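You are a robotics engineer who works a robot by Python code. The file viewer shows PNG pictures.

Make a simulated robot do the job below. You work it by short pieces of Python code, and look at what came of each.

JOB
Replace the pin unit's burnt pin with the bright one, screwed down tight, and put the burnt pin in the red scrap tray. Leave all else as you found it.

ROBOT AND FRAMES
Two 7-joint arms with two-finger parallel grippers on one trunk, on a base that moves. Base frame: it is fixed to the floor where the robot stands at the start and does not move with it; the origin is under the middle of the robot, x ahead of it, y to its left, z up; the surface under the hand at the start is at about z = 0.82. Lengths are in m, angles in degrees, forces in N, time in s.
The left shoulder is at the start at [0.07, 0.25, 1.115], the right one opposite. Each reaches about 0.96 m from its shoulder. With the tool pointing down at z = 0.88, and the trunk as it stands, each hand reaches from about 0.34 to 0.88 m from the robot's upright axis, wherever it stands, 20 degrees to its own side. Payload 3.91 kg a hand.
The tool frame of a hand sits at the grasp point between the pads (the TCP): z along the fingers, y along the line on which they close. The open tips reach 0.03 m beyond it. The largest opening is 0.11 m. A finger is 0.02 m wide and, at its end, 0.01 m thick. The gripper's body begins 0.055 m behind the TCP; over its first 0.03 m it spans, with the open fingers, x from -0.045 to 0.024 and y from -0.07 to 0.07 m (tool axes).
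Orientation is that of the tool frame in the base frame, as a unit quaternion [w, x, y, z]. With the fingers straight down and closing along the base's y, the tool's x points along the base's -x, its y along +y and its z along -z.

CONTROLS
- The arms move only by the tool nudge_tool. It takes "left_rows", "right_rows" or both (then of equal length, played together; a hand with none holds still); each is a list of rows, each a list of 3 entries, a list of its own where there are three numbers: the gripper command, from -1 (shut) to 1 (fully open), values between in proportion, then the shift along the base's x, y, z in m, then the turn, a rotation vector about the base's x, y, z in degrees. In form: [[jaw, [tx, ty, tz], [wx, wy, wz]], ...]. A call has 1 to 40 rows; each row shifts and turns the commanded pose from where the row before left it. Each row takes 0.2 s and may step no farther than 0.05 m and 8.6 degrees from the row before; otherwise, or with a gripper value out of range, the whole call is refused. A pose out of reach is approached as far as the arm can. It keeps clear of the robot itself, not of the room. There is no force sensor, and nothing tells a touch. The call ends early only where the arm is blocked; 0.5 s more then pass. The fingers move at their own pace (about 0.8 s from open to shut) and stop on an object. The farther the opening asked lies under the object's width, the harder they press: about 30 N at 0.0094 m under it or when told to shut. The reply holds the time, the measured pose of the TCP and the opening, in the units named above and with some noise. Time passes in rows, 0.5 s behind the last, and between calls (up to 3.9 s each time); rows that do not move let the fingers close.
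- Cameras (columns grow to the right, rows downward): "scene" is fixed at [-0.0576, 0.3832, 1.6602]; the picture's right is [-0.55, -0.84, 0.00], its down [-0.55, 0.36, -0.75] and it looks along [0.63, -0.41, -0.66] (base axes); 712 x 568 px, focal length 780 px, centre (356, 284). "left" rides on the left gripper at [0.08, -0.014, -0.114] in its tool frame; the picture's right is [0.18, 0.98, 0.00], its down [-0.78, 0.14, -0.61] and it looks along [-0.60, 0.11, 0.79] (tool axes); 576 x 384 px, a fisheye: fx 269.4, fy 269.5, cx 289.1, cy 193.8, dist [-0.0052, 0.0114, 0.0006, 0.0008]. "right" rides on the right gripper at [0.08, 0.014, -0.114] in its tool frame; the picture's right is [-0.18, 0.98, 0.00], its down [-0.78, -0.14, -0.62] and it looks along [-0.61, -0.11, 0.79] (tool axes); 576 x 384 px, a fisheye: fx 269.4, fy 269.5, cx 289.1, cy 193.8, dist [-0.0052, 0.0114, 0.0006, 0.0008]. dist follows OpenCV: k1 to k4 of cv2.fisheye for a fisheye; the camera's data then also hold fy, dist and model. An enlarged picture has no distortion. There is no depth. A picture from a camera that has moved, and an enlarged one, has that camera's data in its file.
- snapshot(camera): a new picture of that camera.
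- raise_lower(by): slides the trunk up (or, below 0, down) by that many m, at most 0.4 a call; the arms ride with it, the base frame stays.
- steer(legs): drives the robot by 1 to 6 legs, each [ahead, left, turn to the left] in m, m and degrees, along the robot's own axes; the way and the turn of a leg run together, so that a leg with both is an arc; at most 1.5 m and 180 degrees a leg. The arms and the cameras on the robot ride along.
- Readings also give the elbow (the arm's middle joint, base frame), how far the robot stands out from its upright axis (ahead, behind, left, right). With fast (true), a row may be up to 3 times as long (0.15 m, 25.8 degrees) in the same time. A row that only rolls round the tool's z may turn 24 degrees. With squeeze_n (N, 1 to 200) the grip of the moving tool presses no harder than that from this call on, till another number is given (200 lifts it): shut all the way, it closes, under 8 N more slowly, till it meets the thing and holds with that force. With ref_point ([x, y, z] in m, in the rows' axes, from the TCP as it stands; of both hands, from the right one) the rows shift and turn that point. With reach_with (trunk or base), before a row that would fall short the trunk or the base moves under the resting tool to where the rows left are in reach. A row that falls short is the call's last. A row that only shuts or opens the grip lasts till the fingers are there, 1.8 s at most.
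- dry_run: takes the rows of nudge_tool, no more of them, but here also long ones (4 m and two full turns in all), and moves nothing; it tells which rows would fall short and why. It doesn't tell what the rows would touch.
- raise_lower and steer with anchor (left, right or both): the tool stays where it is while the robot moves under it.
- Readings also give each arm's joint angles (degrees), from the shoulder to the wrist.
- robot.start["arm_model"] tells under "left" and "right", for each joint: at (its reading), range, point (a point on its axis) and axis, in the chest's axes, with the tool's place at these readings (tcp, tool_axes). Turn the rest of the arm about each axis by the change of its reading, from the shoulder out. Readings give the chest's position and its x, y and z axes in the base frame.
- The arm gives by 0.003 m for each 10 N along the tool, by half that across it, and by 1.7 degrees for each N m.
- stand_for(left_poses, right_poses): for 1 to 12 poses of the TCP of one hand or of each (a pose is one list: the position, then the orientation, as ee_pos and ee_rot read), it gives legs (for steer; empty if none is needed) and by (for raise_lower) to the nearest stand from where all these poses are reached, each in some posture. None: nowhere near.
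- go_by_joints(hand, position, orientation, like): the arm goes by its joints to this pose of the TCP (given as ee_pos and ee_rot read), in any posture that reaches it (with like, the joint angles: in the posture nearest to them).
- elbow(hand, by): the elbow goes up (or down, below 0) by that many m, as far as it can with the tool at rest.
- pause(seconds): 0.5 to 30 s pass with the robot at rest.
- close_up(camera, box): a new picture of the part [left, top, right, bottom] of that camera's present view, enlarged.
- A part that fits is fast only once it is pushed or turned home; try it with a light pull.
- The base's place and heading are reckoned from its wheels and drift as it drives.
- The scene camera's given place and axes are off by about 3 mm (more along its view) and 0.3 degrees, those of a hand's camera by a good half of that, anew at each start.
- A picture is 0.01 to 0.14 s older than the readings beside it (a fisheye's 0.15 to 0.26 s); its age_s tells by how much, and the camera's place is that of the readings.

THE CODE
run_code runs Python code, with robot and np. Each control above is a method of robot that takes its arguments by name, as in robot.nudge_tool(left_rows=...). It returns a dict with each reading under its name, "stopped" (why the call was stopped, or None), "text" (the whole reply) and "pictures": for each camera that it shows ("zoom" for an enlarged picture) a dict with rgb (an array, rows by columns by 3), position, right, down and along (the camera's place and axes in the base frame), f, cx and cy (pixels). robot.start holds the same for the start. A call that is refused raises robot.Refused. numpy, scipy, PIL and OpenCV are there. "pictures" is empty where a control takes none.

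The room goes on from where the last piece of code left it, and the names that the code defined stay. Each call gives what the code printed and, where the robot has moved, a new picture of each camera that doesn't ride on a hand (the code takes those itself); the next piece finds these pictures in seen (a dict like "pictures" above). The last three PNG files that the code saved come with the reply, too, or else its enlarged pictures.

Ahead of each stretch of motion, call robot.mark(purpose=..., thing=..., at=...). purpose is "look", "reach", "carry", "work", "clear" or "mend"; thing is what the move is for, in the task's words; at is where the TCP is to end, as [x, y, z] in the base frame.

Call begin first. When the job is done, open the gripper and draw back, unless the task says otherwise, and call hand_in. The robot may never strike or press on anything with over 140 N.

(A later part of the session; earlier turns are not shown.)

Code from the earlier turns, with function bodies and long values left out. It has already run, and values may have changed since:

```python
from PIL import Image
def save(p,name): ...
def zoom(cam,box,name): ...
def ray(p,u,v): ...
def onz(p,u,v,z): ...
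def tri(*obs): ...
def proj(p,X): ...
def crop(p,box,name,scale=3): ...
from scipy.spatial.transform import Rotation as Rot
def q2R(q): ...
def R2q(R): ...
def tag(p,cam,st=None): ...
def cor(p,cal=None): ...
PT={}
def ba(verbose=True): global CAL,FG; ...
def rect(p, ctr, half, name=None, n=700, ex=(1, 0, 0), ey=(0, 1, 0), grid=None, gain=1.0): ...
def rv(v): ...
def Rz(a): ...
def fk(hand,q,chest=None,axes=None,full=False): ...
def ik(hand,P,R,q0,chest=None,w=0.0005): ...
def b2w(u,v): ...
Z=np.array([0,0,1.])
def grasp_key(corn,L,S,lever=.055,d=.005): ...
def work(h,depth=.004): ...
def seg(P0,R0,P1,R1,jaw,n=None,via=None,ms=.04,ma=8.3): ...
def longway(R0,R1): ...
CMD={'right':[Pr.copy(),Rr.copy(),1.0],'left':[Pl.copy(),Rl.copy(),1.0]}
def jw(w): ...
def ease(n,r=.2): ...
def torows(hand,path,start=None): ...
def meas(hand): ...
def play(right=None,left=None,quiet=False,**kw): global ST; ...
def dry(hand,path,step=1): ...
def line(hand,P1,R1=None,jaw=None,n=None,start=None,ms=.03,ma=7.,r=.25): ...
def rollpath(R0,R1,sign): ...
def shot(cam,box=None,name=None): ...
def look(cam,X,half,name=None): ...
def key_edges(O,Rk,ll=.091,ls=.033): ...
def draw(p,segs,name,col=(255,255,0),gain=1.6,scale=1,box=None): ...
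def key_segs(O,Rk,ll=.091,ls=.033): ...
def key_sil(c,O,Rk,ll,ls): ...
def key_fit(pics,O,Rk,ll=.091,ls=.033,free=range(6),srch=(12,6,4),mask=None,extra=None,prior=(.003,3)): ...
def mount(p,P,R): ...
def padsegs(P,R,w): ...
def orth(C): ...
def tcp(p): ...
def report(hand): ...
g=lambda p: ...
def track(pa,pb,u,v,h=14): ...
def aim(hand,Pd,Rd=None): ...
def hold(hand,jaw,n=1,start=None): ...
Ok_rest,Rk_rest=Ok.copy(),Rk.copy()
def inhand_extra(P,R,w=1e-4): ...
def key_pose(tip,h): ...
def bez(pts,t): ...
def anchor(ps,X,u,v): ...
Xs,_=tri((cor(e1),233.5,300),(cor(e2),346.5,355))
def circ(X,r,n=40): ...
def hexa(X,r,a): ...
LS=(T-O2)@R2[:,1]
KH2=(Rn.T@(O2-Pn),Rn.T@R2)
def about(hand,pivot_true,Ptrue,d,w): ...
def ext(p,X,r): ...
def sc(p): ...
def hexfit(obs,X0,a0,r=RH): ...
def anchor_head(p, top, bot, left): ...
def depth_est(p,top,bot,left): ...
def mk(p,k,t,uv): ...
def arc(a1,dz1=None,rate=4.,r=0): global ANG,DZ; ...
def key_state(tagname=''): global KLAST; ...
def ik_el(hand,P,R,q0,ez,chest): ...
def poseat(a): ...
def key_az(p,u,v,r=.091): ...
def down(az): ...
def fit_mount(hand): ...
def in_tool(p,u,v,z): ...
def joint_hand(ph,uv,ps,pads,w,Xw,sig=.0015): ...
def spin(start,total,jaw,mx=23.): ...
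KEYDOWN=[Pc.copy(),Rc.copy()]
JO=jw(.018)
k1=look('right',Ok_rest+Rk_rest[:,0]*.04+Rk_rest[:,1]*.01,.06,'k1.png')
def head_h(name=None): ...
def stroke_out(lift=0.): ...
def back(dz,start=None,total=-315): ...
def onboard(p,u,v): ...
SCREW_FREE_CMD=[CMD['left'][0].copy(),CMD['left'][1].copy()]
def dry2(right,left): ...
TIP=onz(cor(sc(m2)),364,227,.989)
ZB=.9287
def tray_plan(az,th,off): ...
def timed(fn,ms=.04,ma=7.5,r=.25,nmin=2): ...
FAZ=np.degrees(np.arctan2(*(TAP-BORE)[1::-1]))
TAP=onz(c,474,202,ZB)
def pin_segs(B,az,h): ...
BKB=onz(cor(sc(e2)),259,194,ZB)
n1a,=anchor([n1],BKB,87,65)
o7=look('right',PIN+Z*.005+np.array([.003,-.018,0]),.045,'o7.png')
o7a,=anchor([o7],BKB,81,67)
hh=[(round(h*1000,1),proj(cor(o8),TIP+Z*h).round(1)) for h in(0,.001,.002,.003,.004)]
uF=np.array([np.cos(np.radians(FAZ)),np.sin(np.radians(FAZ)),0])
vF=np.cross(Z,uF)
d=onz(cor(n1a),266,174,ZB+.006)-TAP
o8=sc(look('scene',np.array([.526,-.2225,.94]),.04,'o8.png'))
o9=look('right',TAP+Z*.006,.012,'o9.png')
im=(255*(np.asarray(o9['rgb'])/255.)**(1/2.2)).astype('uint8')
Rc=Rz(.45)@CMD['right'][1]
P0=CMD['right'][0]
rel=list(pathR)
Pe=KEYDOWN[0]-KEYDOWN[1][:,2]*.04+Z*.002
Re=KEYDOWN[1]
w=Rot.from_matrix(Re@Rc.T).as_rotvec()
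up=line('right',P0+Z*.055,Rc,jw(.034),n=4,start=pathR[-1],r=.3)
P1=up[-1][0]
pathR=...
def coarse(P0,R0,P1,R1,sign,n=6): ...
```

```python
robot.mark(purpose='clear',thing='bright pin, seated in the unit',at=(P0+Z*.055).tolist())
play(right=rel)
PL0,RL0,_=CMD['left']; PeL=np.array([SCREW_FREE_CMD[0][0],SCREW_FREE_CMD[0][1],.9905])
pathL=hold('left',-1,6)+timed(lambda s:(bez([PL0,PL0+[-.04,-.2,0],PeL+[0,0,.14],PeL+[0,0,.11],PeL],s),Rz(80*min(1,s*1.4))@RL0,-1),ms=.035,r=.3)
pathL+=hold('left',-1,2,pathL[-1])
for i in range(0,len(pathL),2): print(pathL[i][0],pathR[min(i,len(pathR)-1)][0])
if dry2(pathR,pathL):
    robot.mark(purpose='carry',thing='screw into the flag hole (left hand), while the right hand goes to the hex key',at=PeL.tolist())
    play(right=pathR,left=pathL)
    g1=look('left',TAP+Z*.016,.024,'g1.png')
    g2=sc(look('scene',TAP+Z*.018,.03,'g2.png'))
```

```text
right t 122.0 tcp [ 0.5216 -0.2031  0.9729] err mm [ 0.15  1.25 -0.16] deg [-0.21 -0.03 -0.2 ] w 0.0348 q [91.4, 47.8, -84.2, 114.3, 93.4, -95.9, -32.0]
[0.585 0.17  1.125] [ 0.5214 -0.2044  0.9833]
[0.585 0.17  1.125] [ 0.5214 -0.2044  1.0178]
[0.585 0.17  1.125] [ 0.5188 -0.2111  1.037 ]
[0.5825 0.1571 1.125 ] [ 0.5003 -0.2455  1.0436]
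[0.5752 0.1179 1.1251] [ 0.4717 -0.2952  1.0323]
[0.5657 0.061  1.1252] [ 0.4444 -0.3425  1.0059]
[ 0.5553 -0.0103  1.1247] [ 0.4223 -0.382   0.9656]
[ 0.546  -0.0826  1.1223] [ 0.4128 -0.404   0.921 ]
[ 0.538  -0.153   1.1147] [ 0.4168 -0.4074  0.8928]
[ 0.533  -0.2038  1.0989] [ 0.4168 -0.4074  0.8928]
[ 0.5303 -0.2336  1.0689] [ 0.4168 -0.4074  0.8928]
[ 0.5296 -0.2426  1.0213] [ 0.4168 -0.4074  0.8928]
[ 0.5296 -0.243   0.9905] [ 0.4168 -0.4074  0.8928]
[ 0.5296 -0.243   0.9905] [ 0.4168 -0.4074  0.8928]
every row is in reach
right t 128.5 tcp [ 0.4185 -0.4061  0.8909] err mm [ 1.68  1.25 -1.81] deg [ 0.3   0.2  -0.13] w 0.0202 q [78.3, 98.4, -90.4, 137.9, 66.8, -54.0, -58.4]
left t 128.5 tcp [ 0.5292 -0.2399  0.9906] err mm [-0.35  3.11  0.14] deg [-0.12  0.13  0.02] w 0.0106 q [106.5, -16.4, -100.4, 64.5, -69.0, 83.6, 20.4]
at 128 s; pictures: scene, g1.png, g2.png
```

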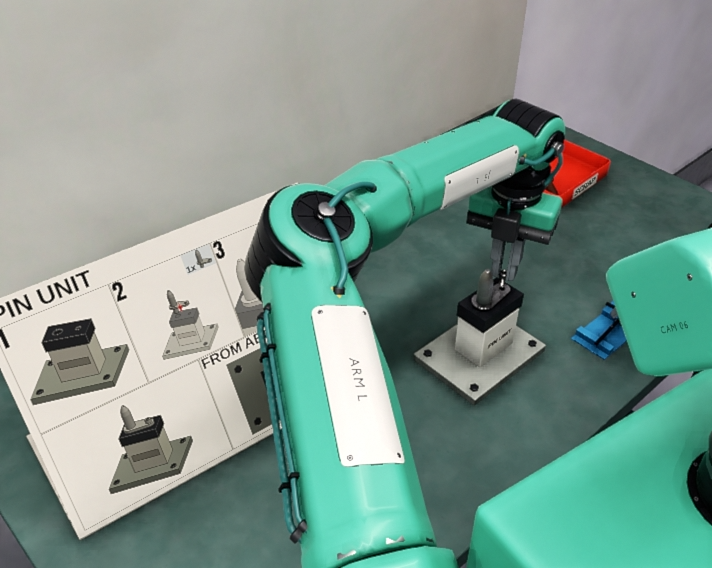

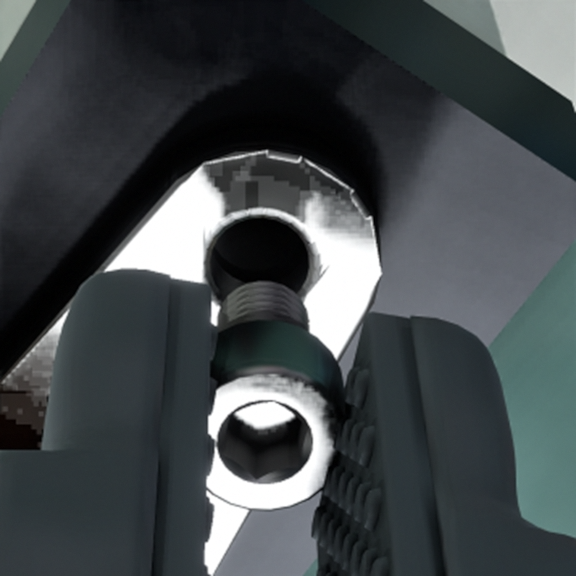

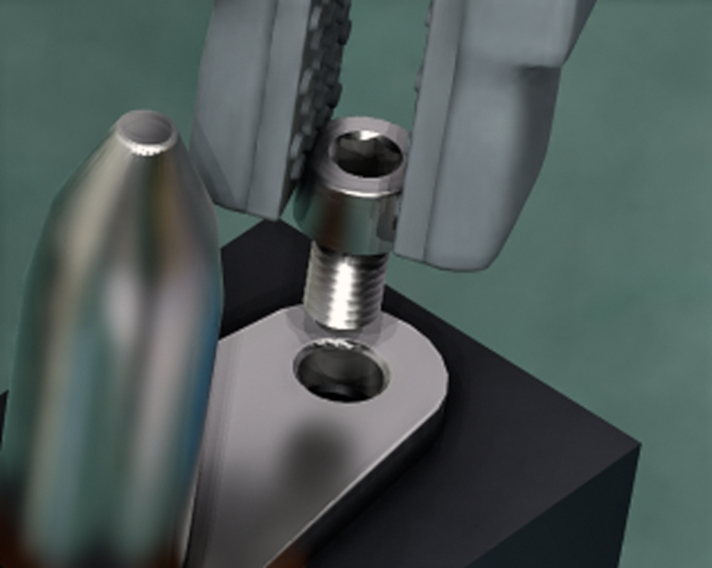

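```python
FH=onz(cor(g2),341.5,370.5,ZB+.006); print('flag hole vs tap',(FH-TAP)*1000, ext(g2,FH,.0054))
lo,hi,c0=ext(g1,FH,.0054); print(lo,hi,c0)
g1a,=anchor([g1],FH,c0[0]+262-(lo[0]+hi[0])/2,c0[1]+208.5-lo[1])
Hd,e=tri((cor(g1a),266,441.5),(cor(g2),366.5,153.5)); print('head',(Hd-FH)*1000,e)
def ring(X,ax,r,n=90):
    a=np.cross(ax,[1,0,0]); a/=np.linalg.norm(a); b=np.cross(ax,a)
    return np.array([X+r*(np.cos(t)*a+np.sin(t)*b) for t in np.linspace(0,2*np.pi,n)])
def screw_segs(Hd,ax): return [ring(Hd,ax,.0037),ring(Hd+ax*.0003,ax,.0065),ring(Hd+ax*.008,ax,.0065),ring(Hd+ax*.021,ax,.004),ring(Hd+ax*.022,ax,.0031)]
sg=screw_segs(Hd,-Z)+[circ(FH,.0054)]
draw(g1a,sg,'a.png',scale=3,box=(160,180,380,530),gain=1.8); draw(g2,sg,'b.png',scale=3,box=(260,100,460,420),gain=1.3)
```

```text
flag hole vs tap [-0.5308  0.1881  6.    ] (array([289.1156, 336.3917]), array([393.9388, 404.8623]), array([341.5, 370.5]))
[226.4499 196.5458] [346.6425 307.9307] [286.5304 253.2593]
anchor shift [-0.982  -2.1915 -0.4365]
head [-0.1151  0.7966 29.8555] [0.56, 0.56]
at 128 s; pictures: a.png, b.png
```

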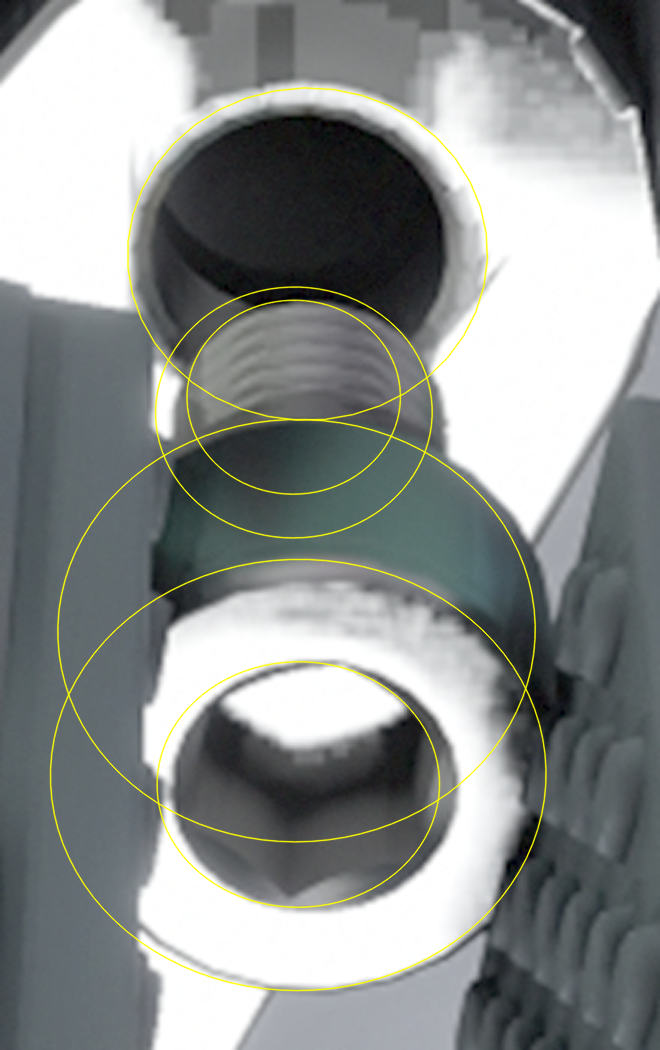

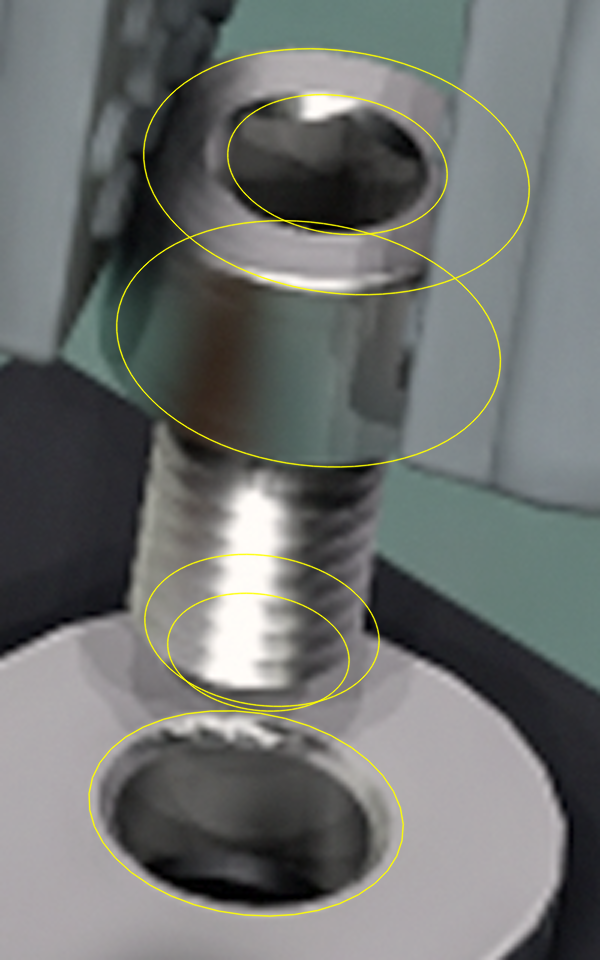

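```python
path=line('left',CMD['left'][0]+np.array([0,-.0012,-.0068]),n=3,r=0); path+=hold('left',-1,1,path[-1])
play(left=path)
g1=look('left',TAP+Z*.012,.02,'g1.png')
g2=sc(look('scene',TAP+Z*.014,.024,'g2.png'))
```

```text
left t 129.3 tcp [ 0.5298 -0.242   0.9847] err mm [0.26 2.23 0.95] deg [ 0.02  0.2  -0.03] w 0.0106 q [106.0, -16.6, -100.8, 64.4, -69.3, 83.2, 20.5]
at 129 s; pictures: scene, g1.png, g2.png
```

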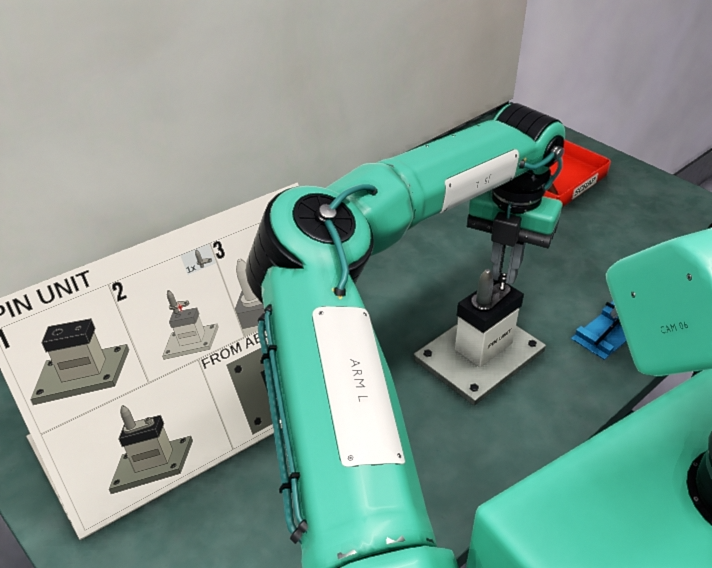

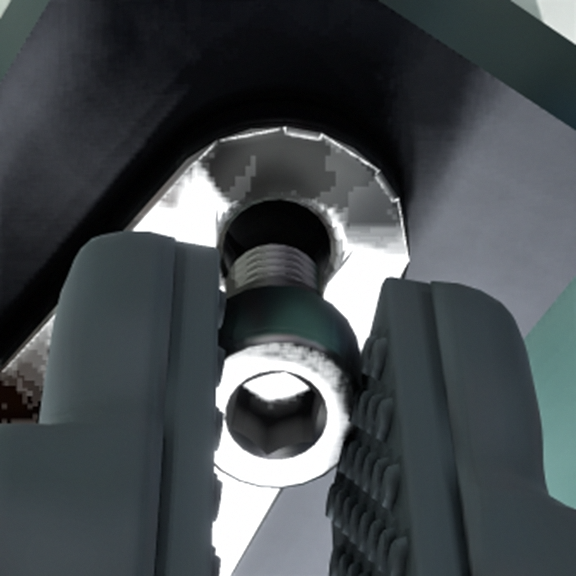

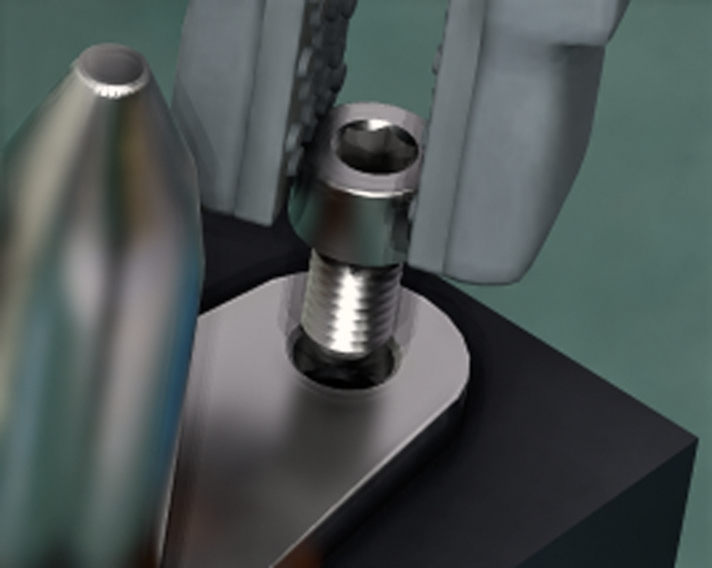

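```python
lo,hi,c0=ext(g1,FH-Z*.0008,.0045)
g1a,=anchor([g1],FH,*(proj(cor(g1),FH)+np.array([277.5-(lo[0]+hi[0])/2,198.5-lo[1]])))
Hd,e=tri((cor(g1a),277,415),(cor(g2),374.5,146.5)); print('head',(Hd-FH)*1000,(Hd-TAP)*1000,e)
sg=screw_segs(Hd,-Z)+[circ(FH,.0054),circ(FH-Z*.0008,.0045)]
draw(g1a,sg,'a.png',scale=3,box=(170,170,390,510),gain=1.8); draw(g2,sg,'b.png',scale=3,box=(260,90,460,420),gain=1.3)
```

```text
anchor shift [-1.3646  0.0723  0.4963]
head [-0.4835  0.8526 24.4531] [-1.0143  1.0407 30.4531] [0.02, 0.02]
at 129 s; pictures: a.png, b.png
```

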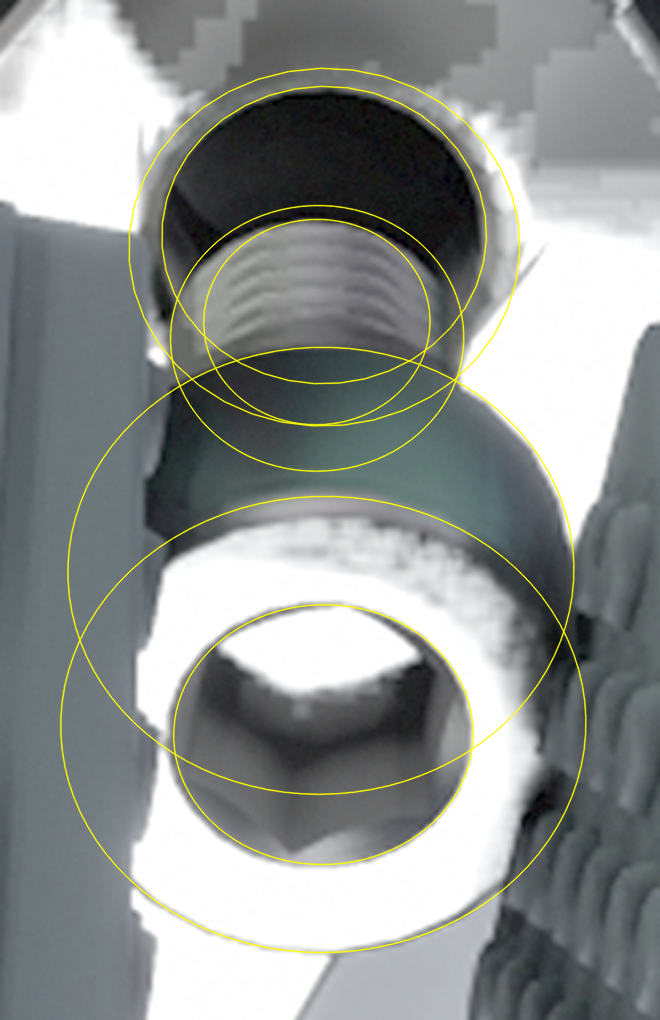

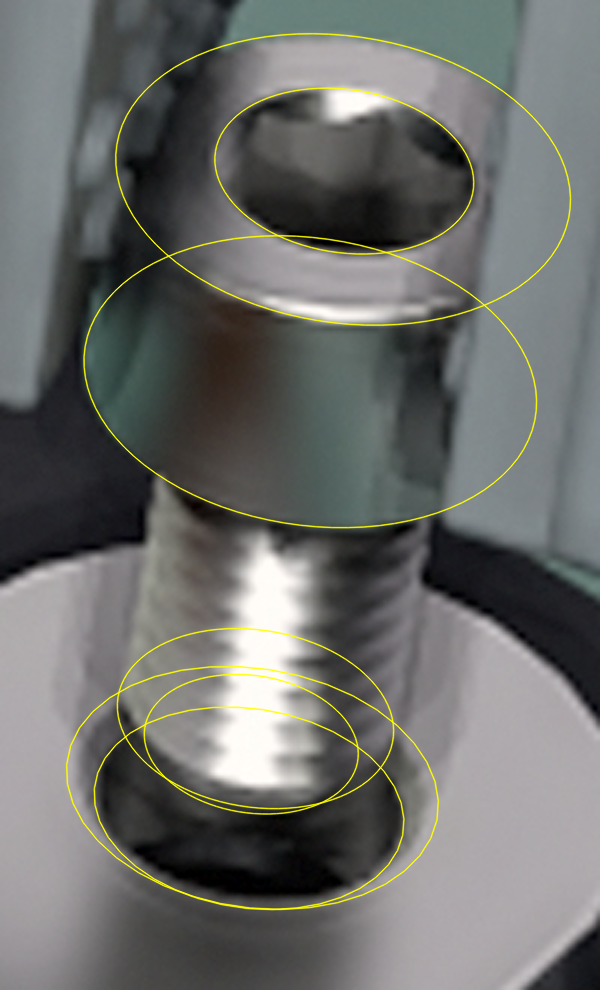

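```python
P1=CMD['left'][0]+np.array([.0007,-.00085,-.0008])
path=line('left',P1,n=1); path+=hold('left',-1,1,path[-1]); path+=line('left',P1-Z*.006,n=3,start=path[-1],r=0)
play(left=path)
g2=sc(look('scene',TAP+Z*.014,.024,'g2.png'))
g1=look('left',TAP+Z*.012,.02,'g1.png')
```

```text
left t 130.7 tcp [ 0.5299 -0.2421  0.9774] err mm [-0.32  2.95  0.53] deg [0.07 0.12 0.01] w 0.0106 q [105.4, -17.0, -101.2, 64.1, -69.6, 82.8, 20.4]
at 131 s; pictures: scene, g2.png, g1.png
```

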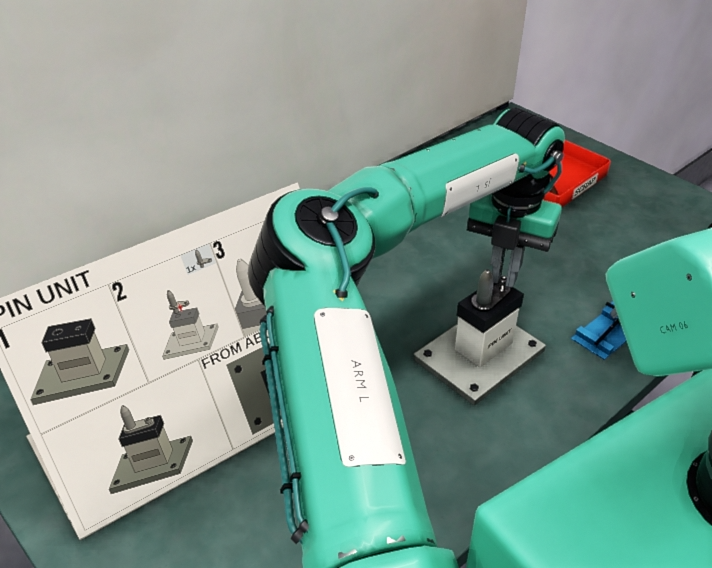

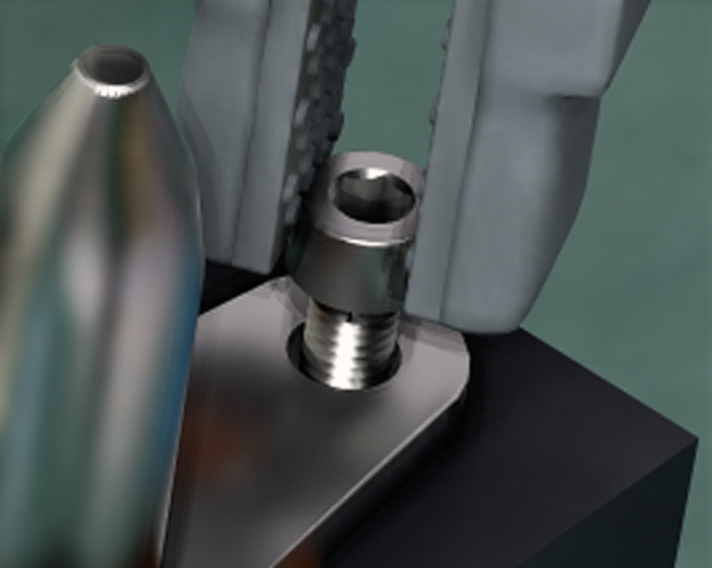

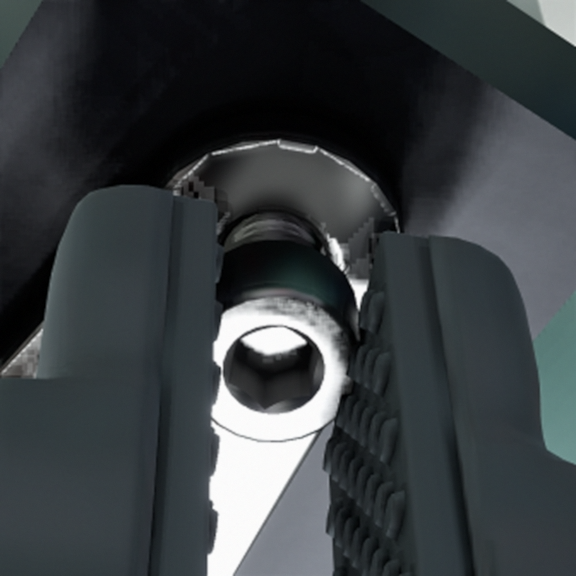

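```python
def head_from_scene(p,u,v):
    c=cor(p); hs=np.arange(-.002,.02,.00005); uv=proj(c,Xs+hs[:,None]*Z); e=np.linalg.norm(uv-[u,v],axis=1); i=e.argmin()
    s=np.linalg.norm(Xs-c['position'])/c['f']*1000; print('head up',round(hs[i]*1000,2),'right of axis mm',round((u-uv[i,0])*s,2)); return hs[i]
h=head_from_scene(g2,372,196)
path=line('left',CMD['left'][0]+np.array([.0001,.00015,-(h-.0048+.0012)]),n=4,r=0); path+=hold('left',-1,1,path[-1])
play(left=path)
g2=sc(look('scene',TAP+Z*.014,.024,'g2.png'))
g1=look('left',TAP+Z*.012,.02,'g1.png')
```

```text
head up 9.7 right of axis mm 0.68
left t 131.8 tcp [ 0.53   -0.2421  0.9745] err mm [-0.37  2.84  3.73] deg [ 0.17  0.22 -0.03] w 0.0106 q [105.1, -17.0, -101.4, 64.1, -69.8, 82.6, 20.4]
at 132 s; pictures: scene, g2.png, g1.png
```

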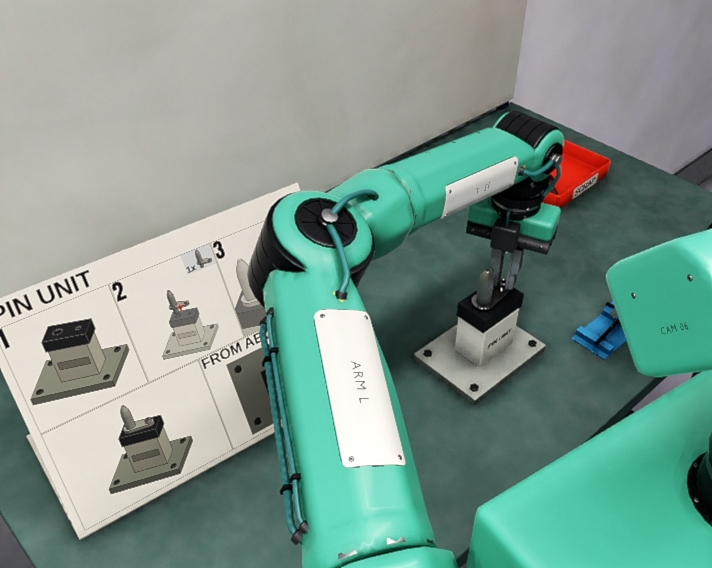

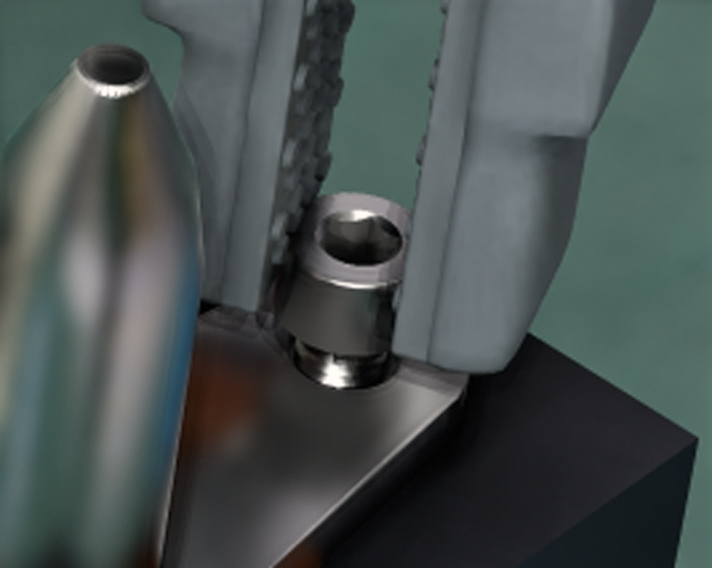

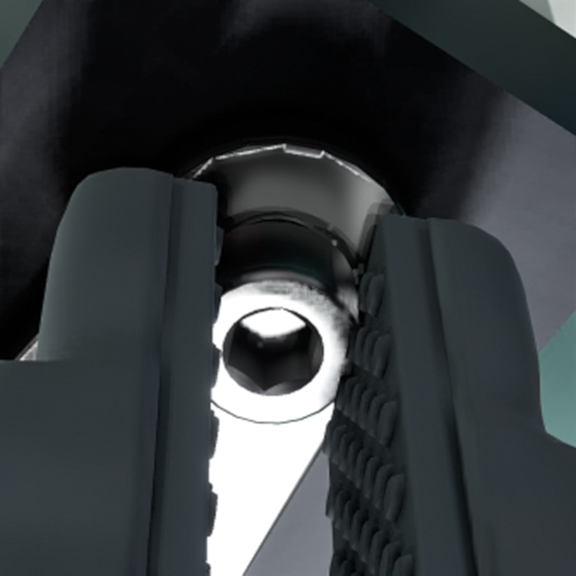

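```python
head_from_scene(g2,361,238)
robot.mark(purpose='work',thing='screw: spin it in by its head',at=(CMD['left'][0]-Z*.004).tolist())
play(left=spin(CMD['left'],-180,-1,mx=16))
g2=sc(look('scene',TAP+Z*.014,.024,'g2.png'))
g1=look('left',TAP+Z*.012,.02,'g1.png')
```

```text
head up 4.8 right of axis mm 0.31
left t 134.8 tcp [ 0.5286 -0.2427  0.9739] err mm [-1.72  2.23  3.1 ] deg [ 0.32 -0.08 -0.23] w 0.0106 q [97.8, -16.1, -92.1, 64.5, -81.5, 89.7, -157.7]
at 135 s; pictures: scene, g2.png, g1.png
```

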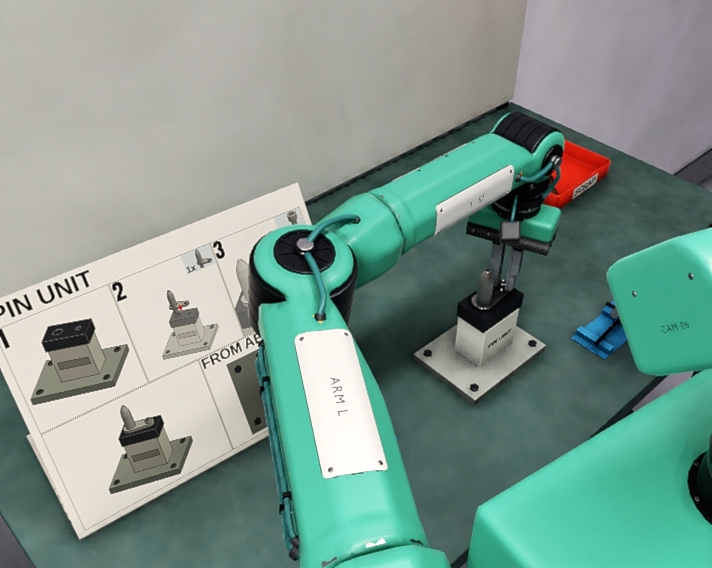

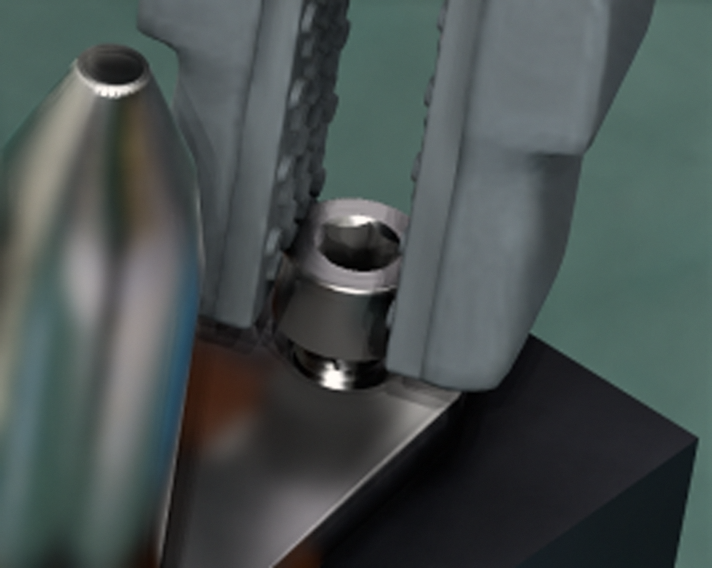

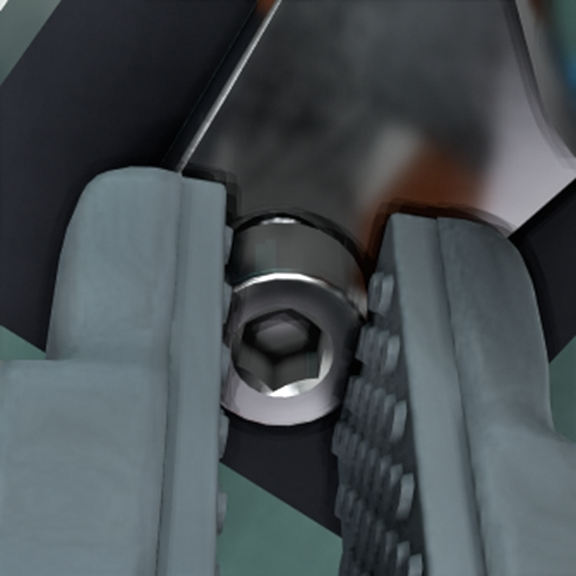

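```python
head_from_scene(g2,358,244); print(CMD['left'][0])
def stroke_in(z,total=315,xy=(.5299,-.2438)):
    path=hold('left',JO,1); path+=line('left',np.array([xy[0],xy[1],z]),jaw=JO,n=1,start=path[-1])
    path+=spin(path[-1],total,JO); path+=hold('left',-1,1,path[-1]); return path+spin(path[-1],-total,-1)
play(left=stroke_in(.9704))
g2=sc(look('scene',TAP+Z*.014,.024,'g2.png'))
g1=look('left',TAP+Z*.012,.02,'g1.png')
```

```text
head up 4.1 right of axis mm 0.13
[ 0.5304 -0.2449  0.9708]
left t 142.6 tcp [ 0.5288 -0.2425  0.9717] err mm [-1.1   1.26  1.32] deg [ 0.08 -0.15 -0.12] w 0.0117 q [97.6, -15.8, -91.9, 65.1, -81.9, 89.4, -157.3]
at 143 s; pictures: scene, g2.png, g1.png
```

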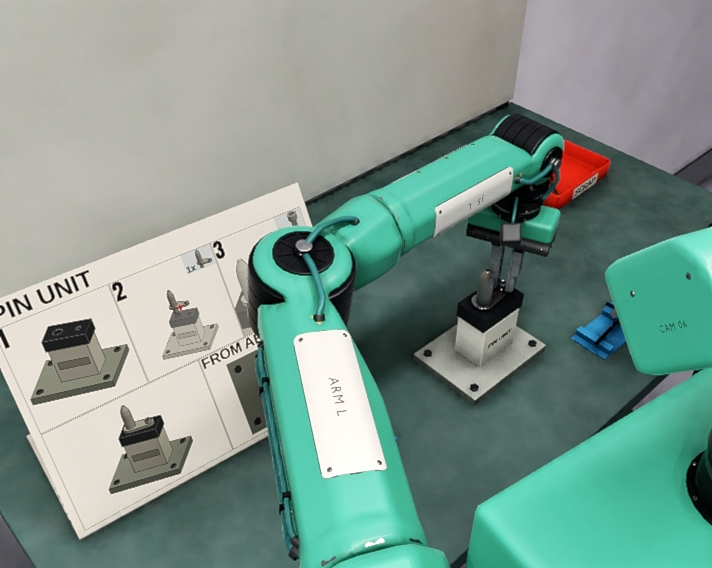

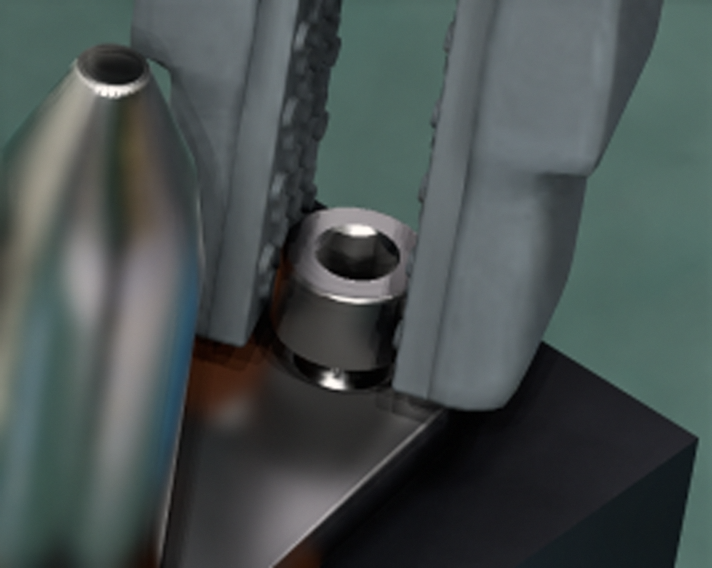

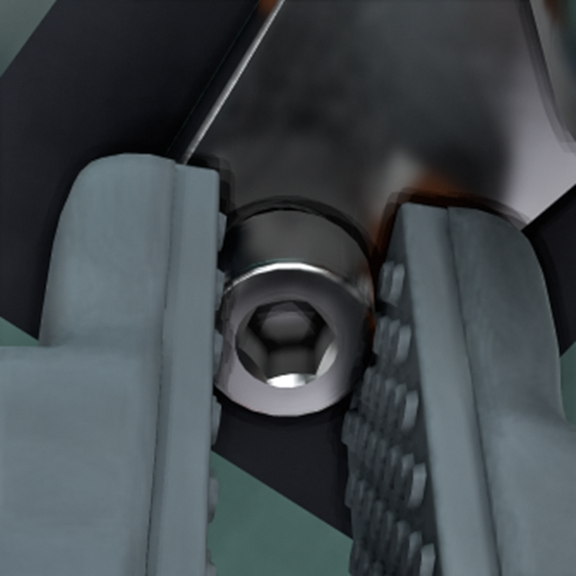

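```python
head_from_scene(g2,357,253)
r=play(left=stroke_in(.9693))
g2a=sc(look('scene',TAP+Z*.014,.024,'g2a.png'))
if not r['stopped']: play(left=stroke_in(.9682))
g2=sc(look('scene',TAP+Z*.014,.024,'g2.png'))
g1=look('left',TAP+Z*.012,.02,'g1.png')
```

```text
head up 3.05 right of axis mm 0.17
left t 150.4 tcp [ 0.528  -0.2421  0.9692] err mm [-1.87  1.69 -0.06] deg [ 0.29  0.24 -0.21] w 0.0121 q [97.6, -15.9, -92.1, 64.8, -81.4, 89.6, -157.6]
left t 158.8 tcp [ 0.5279 -0.2434  0.966 ] err mm [-1.96  0.4  -2.17] deg [-0.03 -0.25 -0.27] w 0.0121 q [97.1, -15.8, -91.7, 65.3, -82.6, 89.5, -157.2]
at 159 s; pictures: scene, g2a.png, g2.png, g1.png
```

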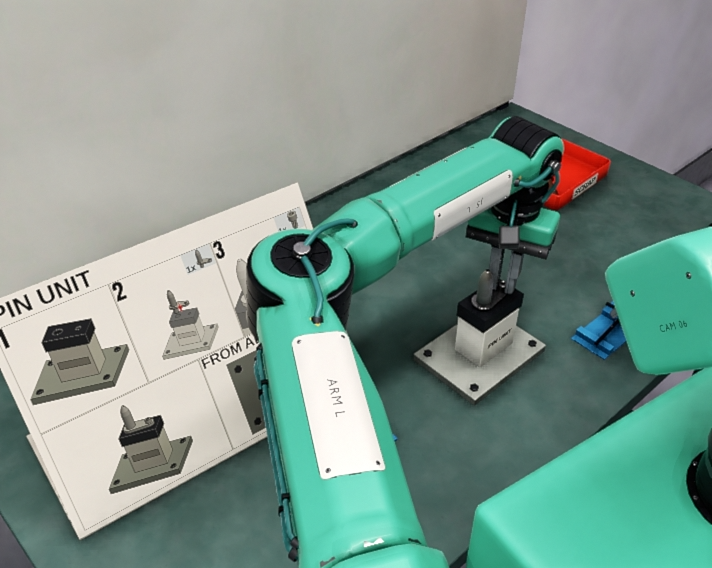

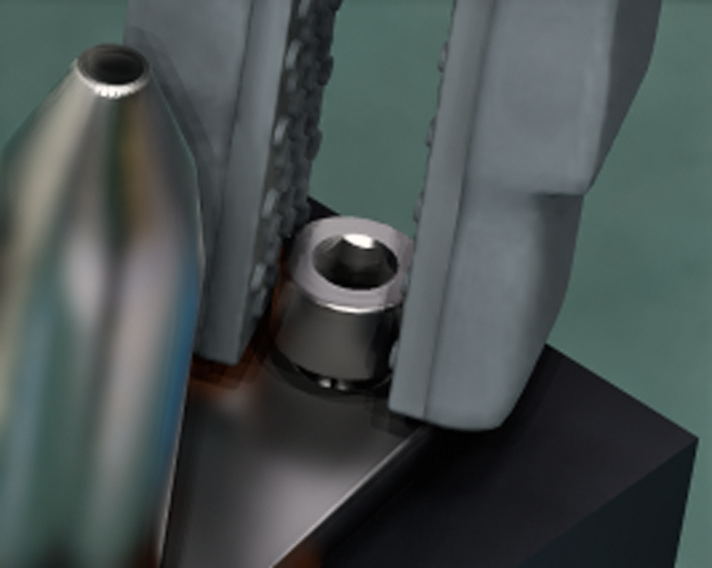

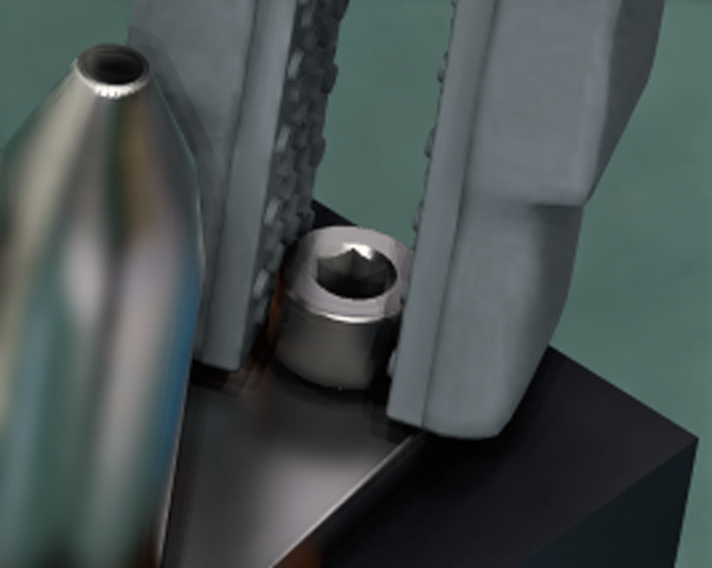

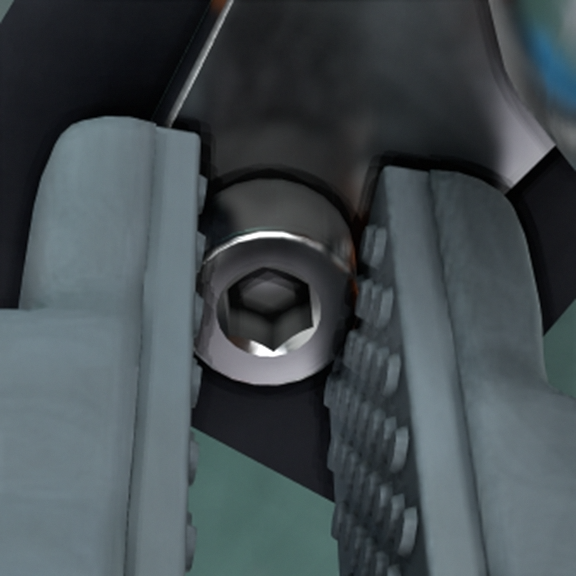

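```python
head_from_scene(g2,354,271.5)
def phase_left(p,h=0.):
    return rect(p,Xs+Z*h,.008,None,n=500,gain=1.4)
path=hold('left',JO,1); path+=line('left',np.array([.5299,-.2436,.9680]),jaw=JO,n=1,start=path[-1])
path+=spin(path[-1],300,JO); path+=hold('left',-1,1,path[-1])
play(left=path)
ga=look('left',TAP+Z*.012,.016,'ga.png')
path=spin(CMD['left'],-184,-1); path+=spin(path[-1],-116,-1,mx=12)
play(left=path)
g2=sc(look('scene',TAP+Z*.014,.024,'g2.png'))
g1=look('left',TAP+Z*.012,.016,'g1.png')
```

```text
head up 0.9 right of axis mm 0.18
left t 163.8 tcp [ 0.528  -0.2421  0.9687] err mm [-1.86  1.52  0.75] deg [-0.03  0.04  0.12] w 0.0121 q [112.0, -18.7, -111.3, 64.9, -58.1, 75.1, 137.6]
left t 168.2 tcp [ 0.5274 -0.242   0.9692] err mm [-2.46  1.63  1.19] deg [ 0.22 -0.17 -0.03] w 0.0107 q [97.0, -15.8, -91.6, 65.2, -82.7, 89.7, -157.1]
at 168 s; pictures: scene, ga.png, g2.png, g1.png
```

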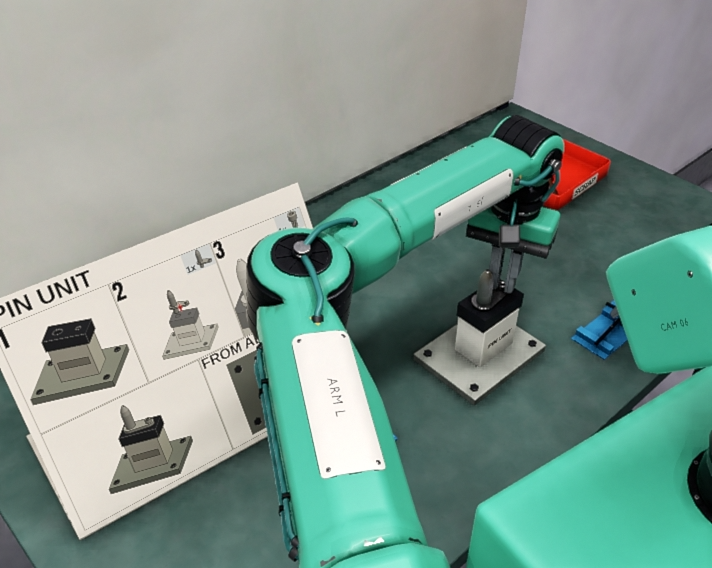

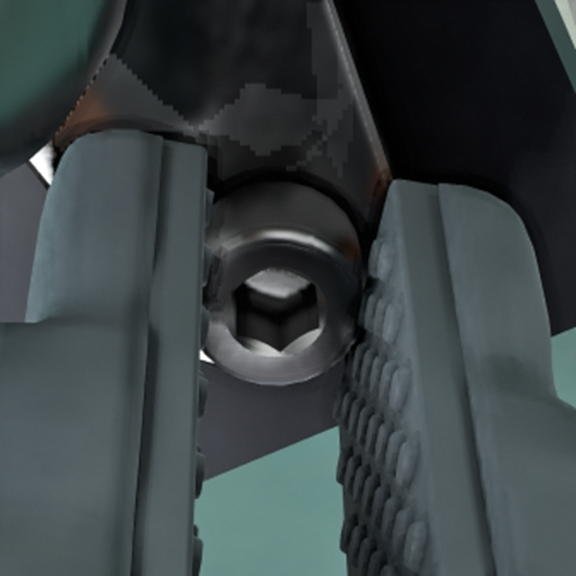

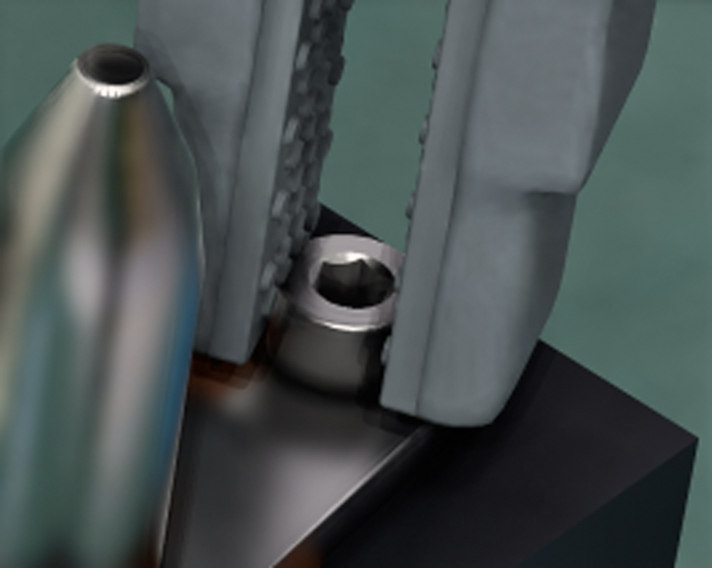

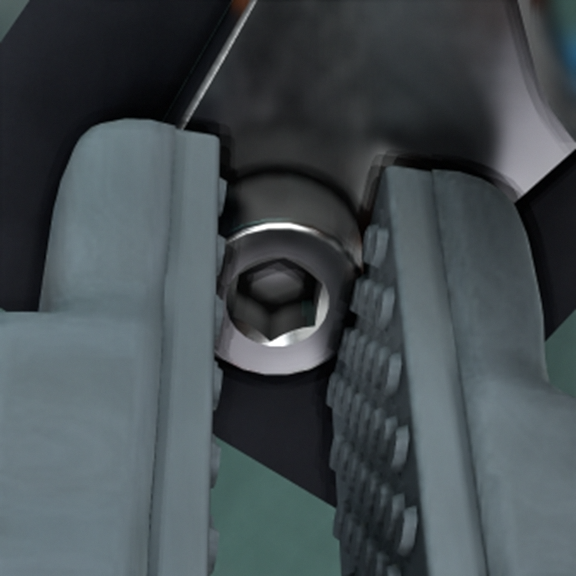

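```python
head_from_scene(g2,353,280)
k4=look('right',Ok_rest+Rk_rest[:,0]*.04+Rk_rest[:,1]*.01,.06,'k4.png')
k5=sc(shot('scene',[580,305,630,355],'k5.png'))
for k in('rib5','rib6','rib7','rib8'): print(k,proj(cor(k4),PT[k]))
k4b=dict(k4); k4b['rgb']=np.clip(np.asarray(k4['rgb'])*1.15,0,255)
O4,R4=key_fit([k4b],Ok_rest,Rk_rest,ls=LS,free=(0,1,5),srch=(20,8,4),mask=lambda p,k,t,uv:uv[1]<385)
P,R=tcp(k4); print(O4,R4[:,0],'in tool',R.T@(O4+R4[:,0]*.056-P))
draw(k4,key_segs(O4,R4,ls=LS)+padsegs(P,R,.0202),'a.png',scale=2)
```

```text
head up -0.05 right of axis mm 0.2
rib5 [199.1647 216.0415]
rib6 [168.7162  56.1502]
rib7 [430.3854  43.0686]
rib8 [432.8338 230.3072]
n 49 median mm 0.1273967647722384 dx mm [-0.0589  2.949   0.    ] deg [ 0.     0.    -0.728]
[ 0.4612 -0.4493  0.8342] [-0.2434  0.9699  0.    ] in tool [-0.0026  0.0016  0.065 ]
at 168 s; pictures: k4.png, k5.png, a.png
```

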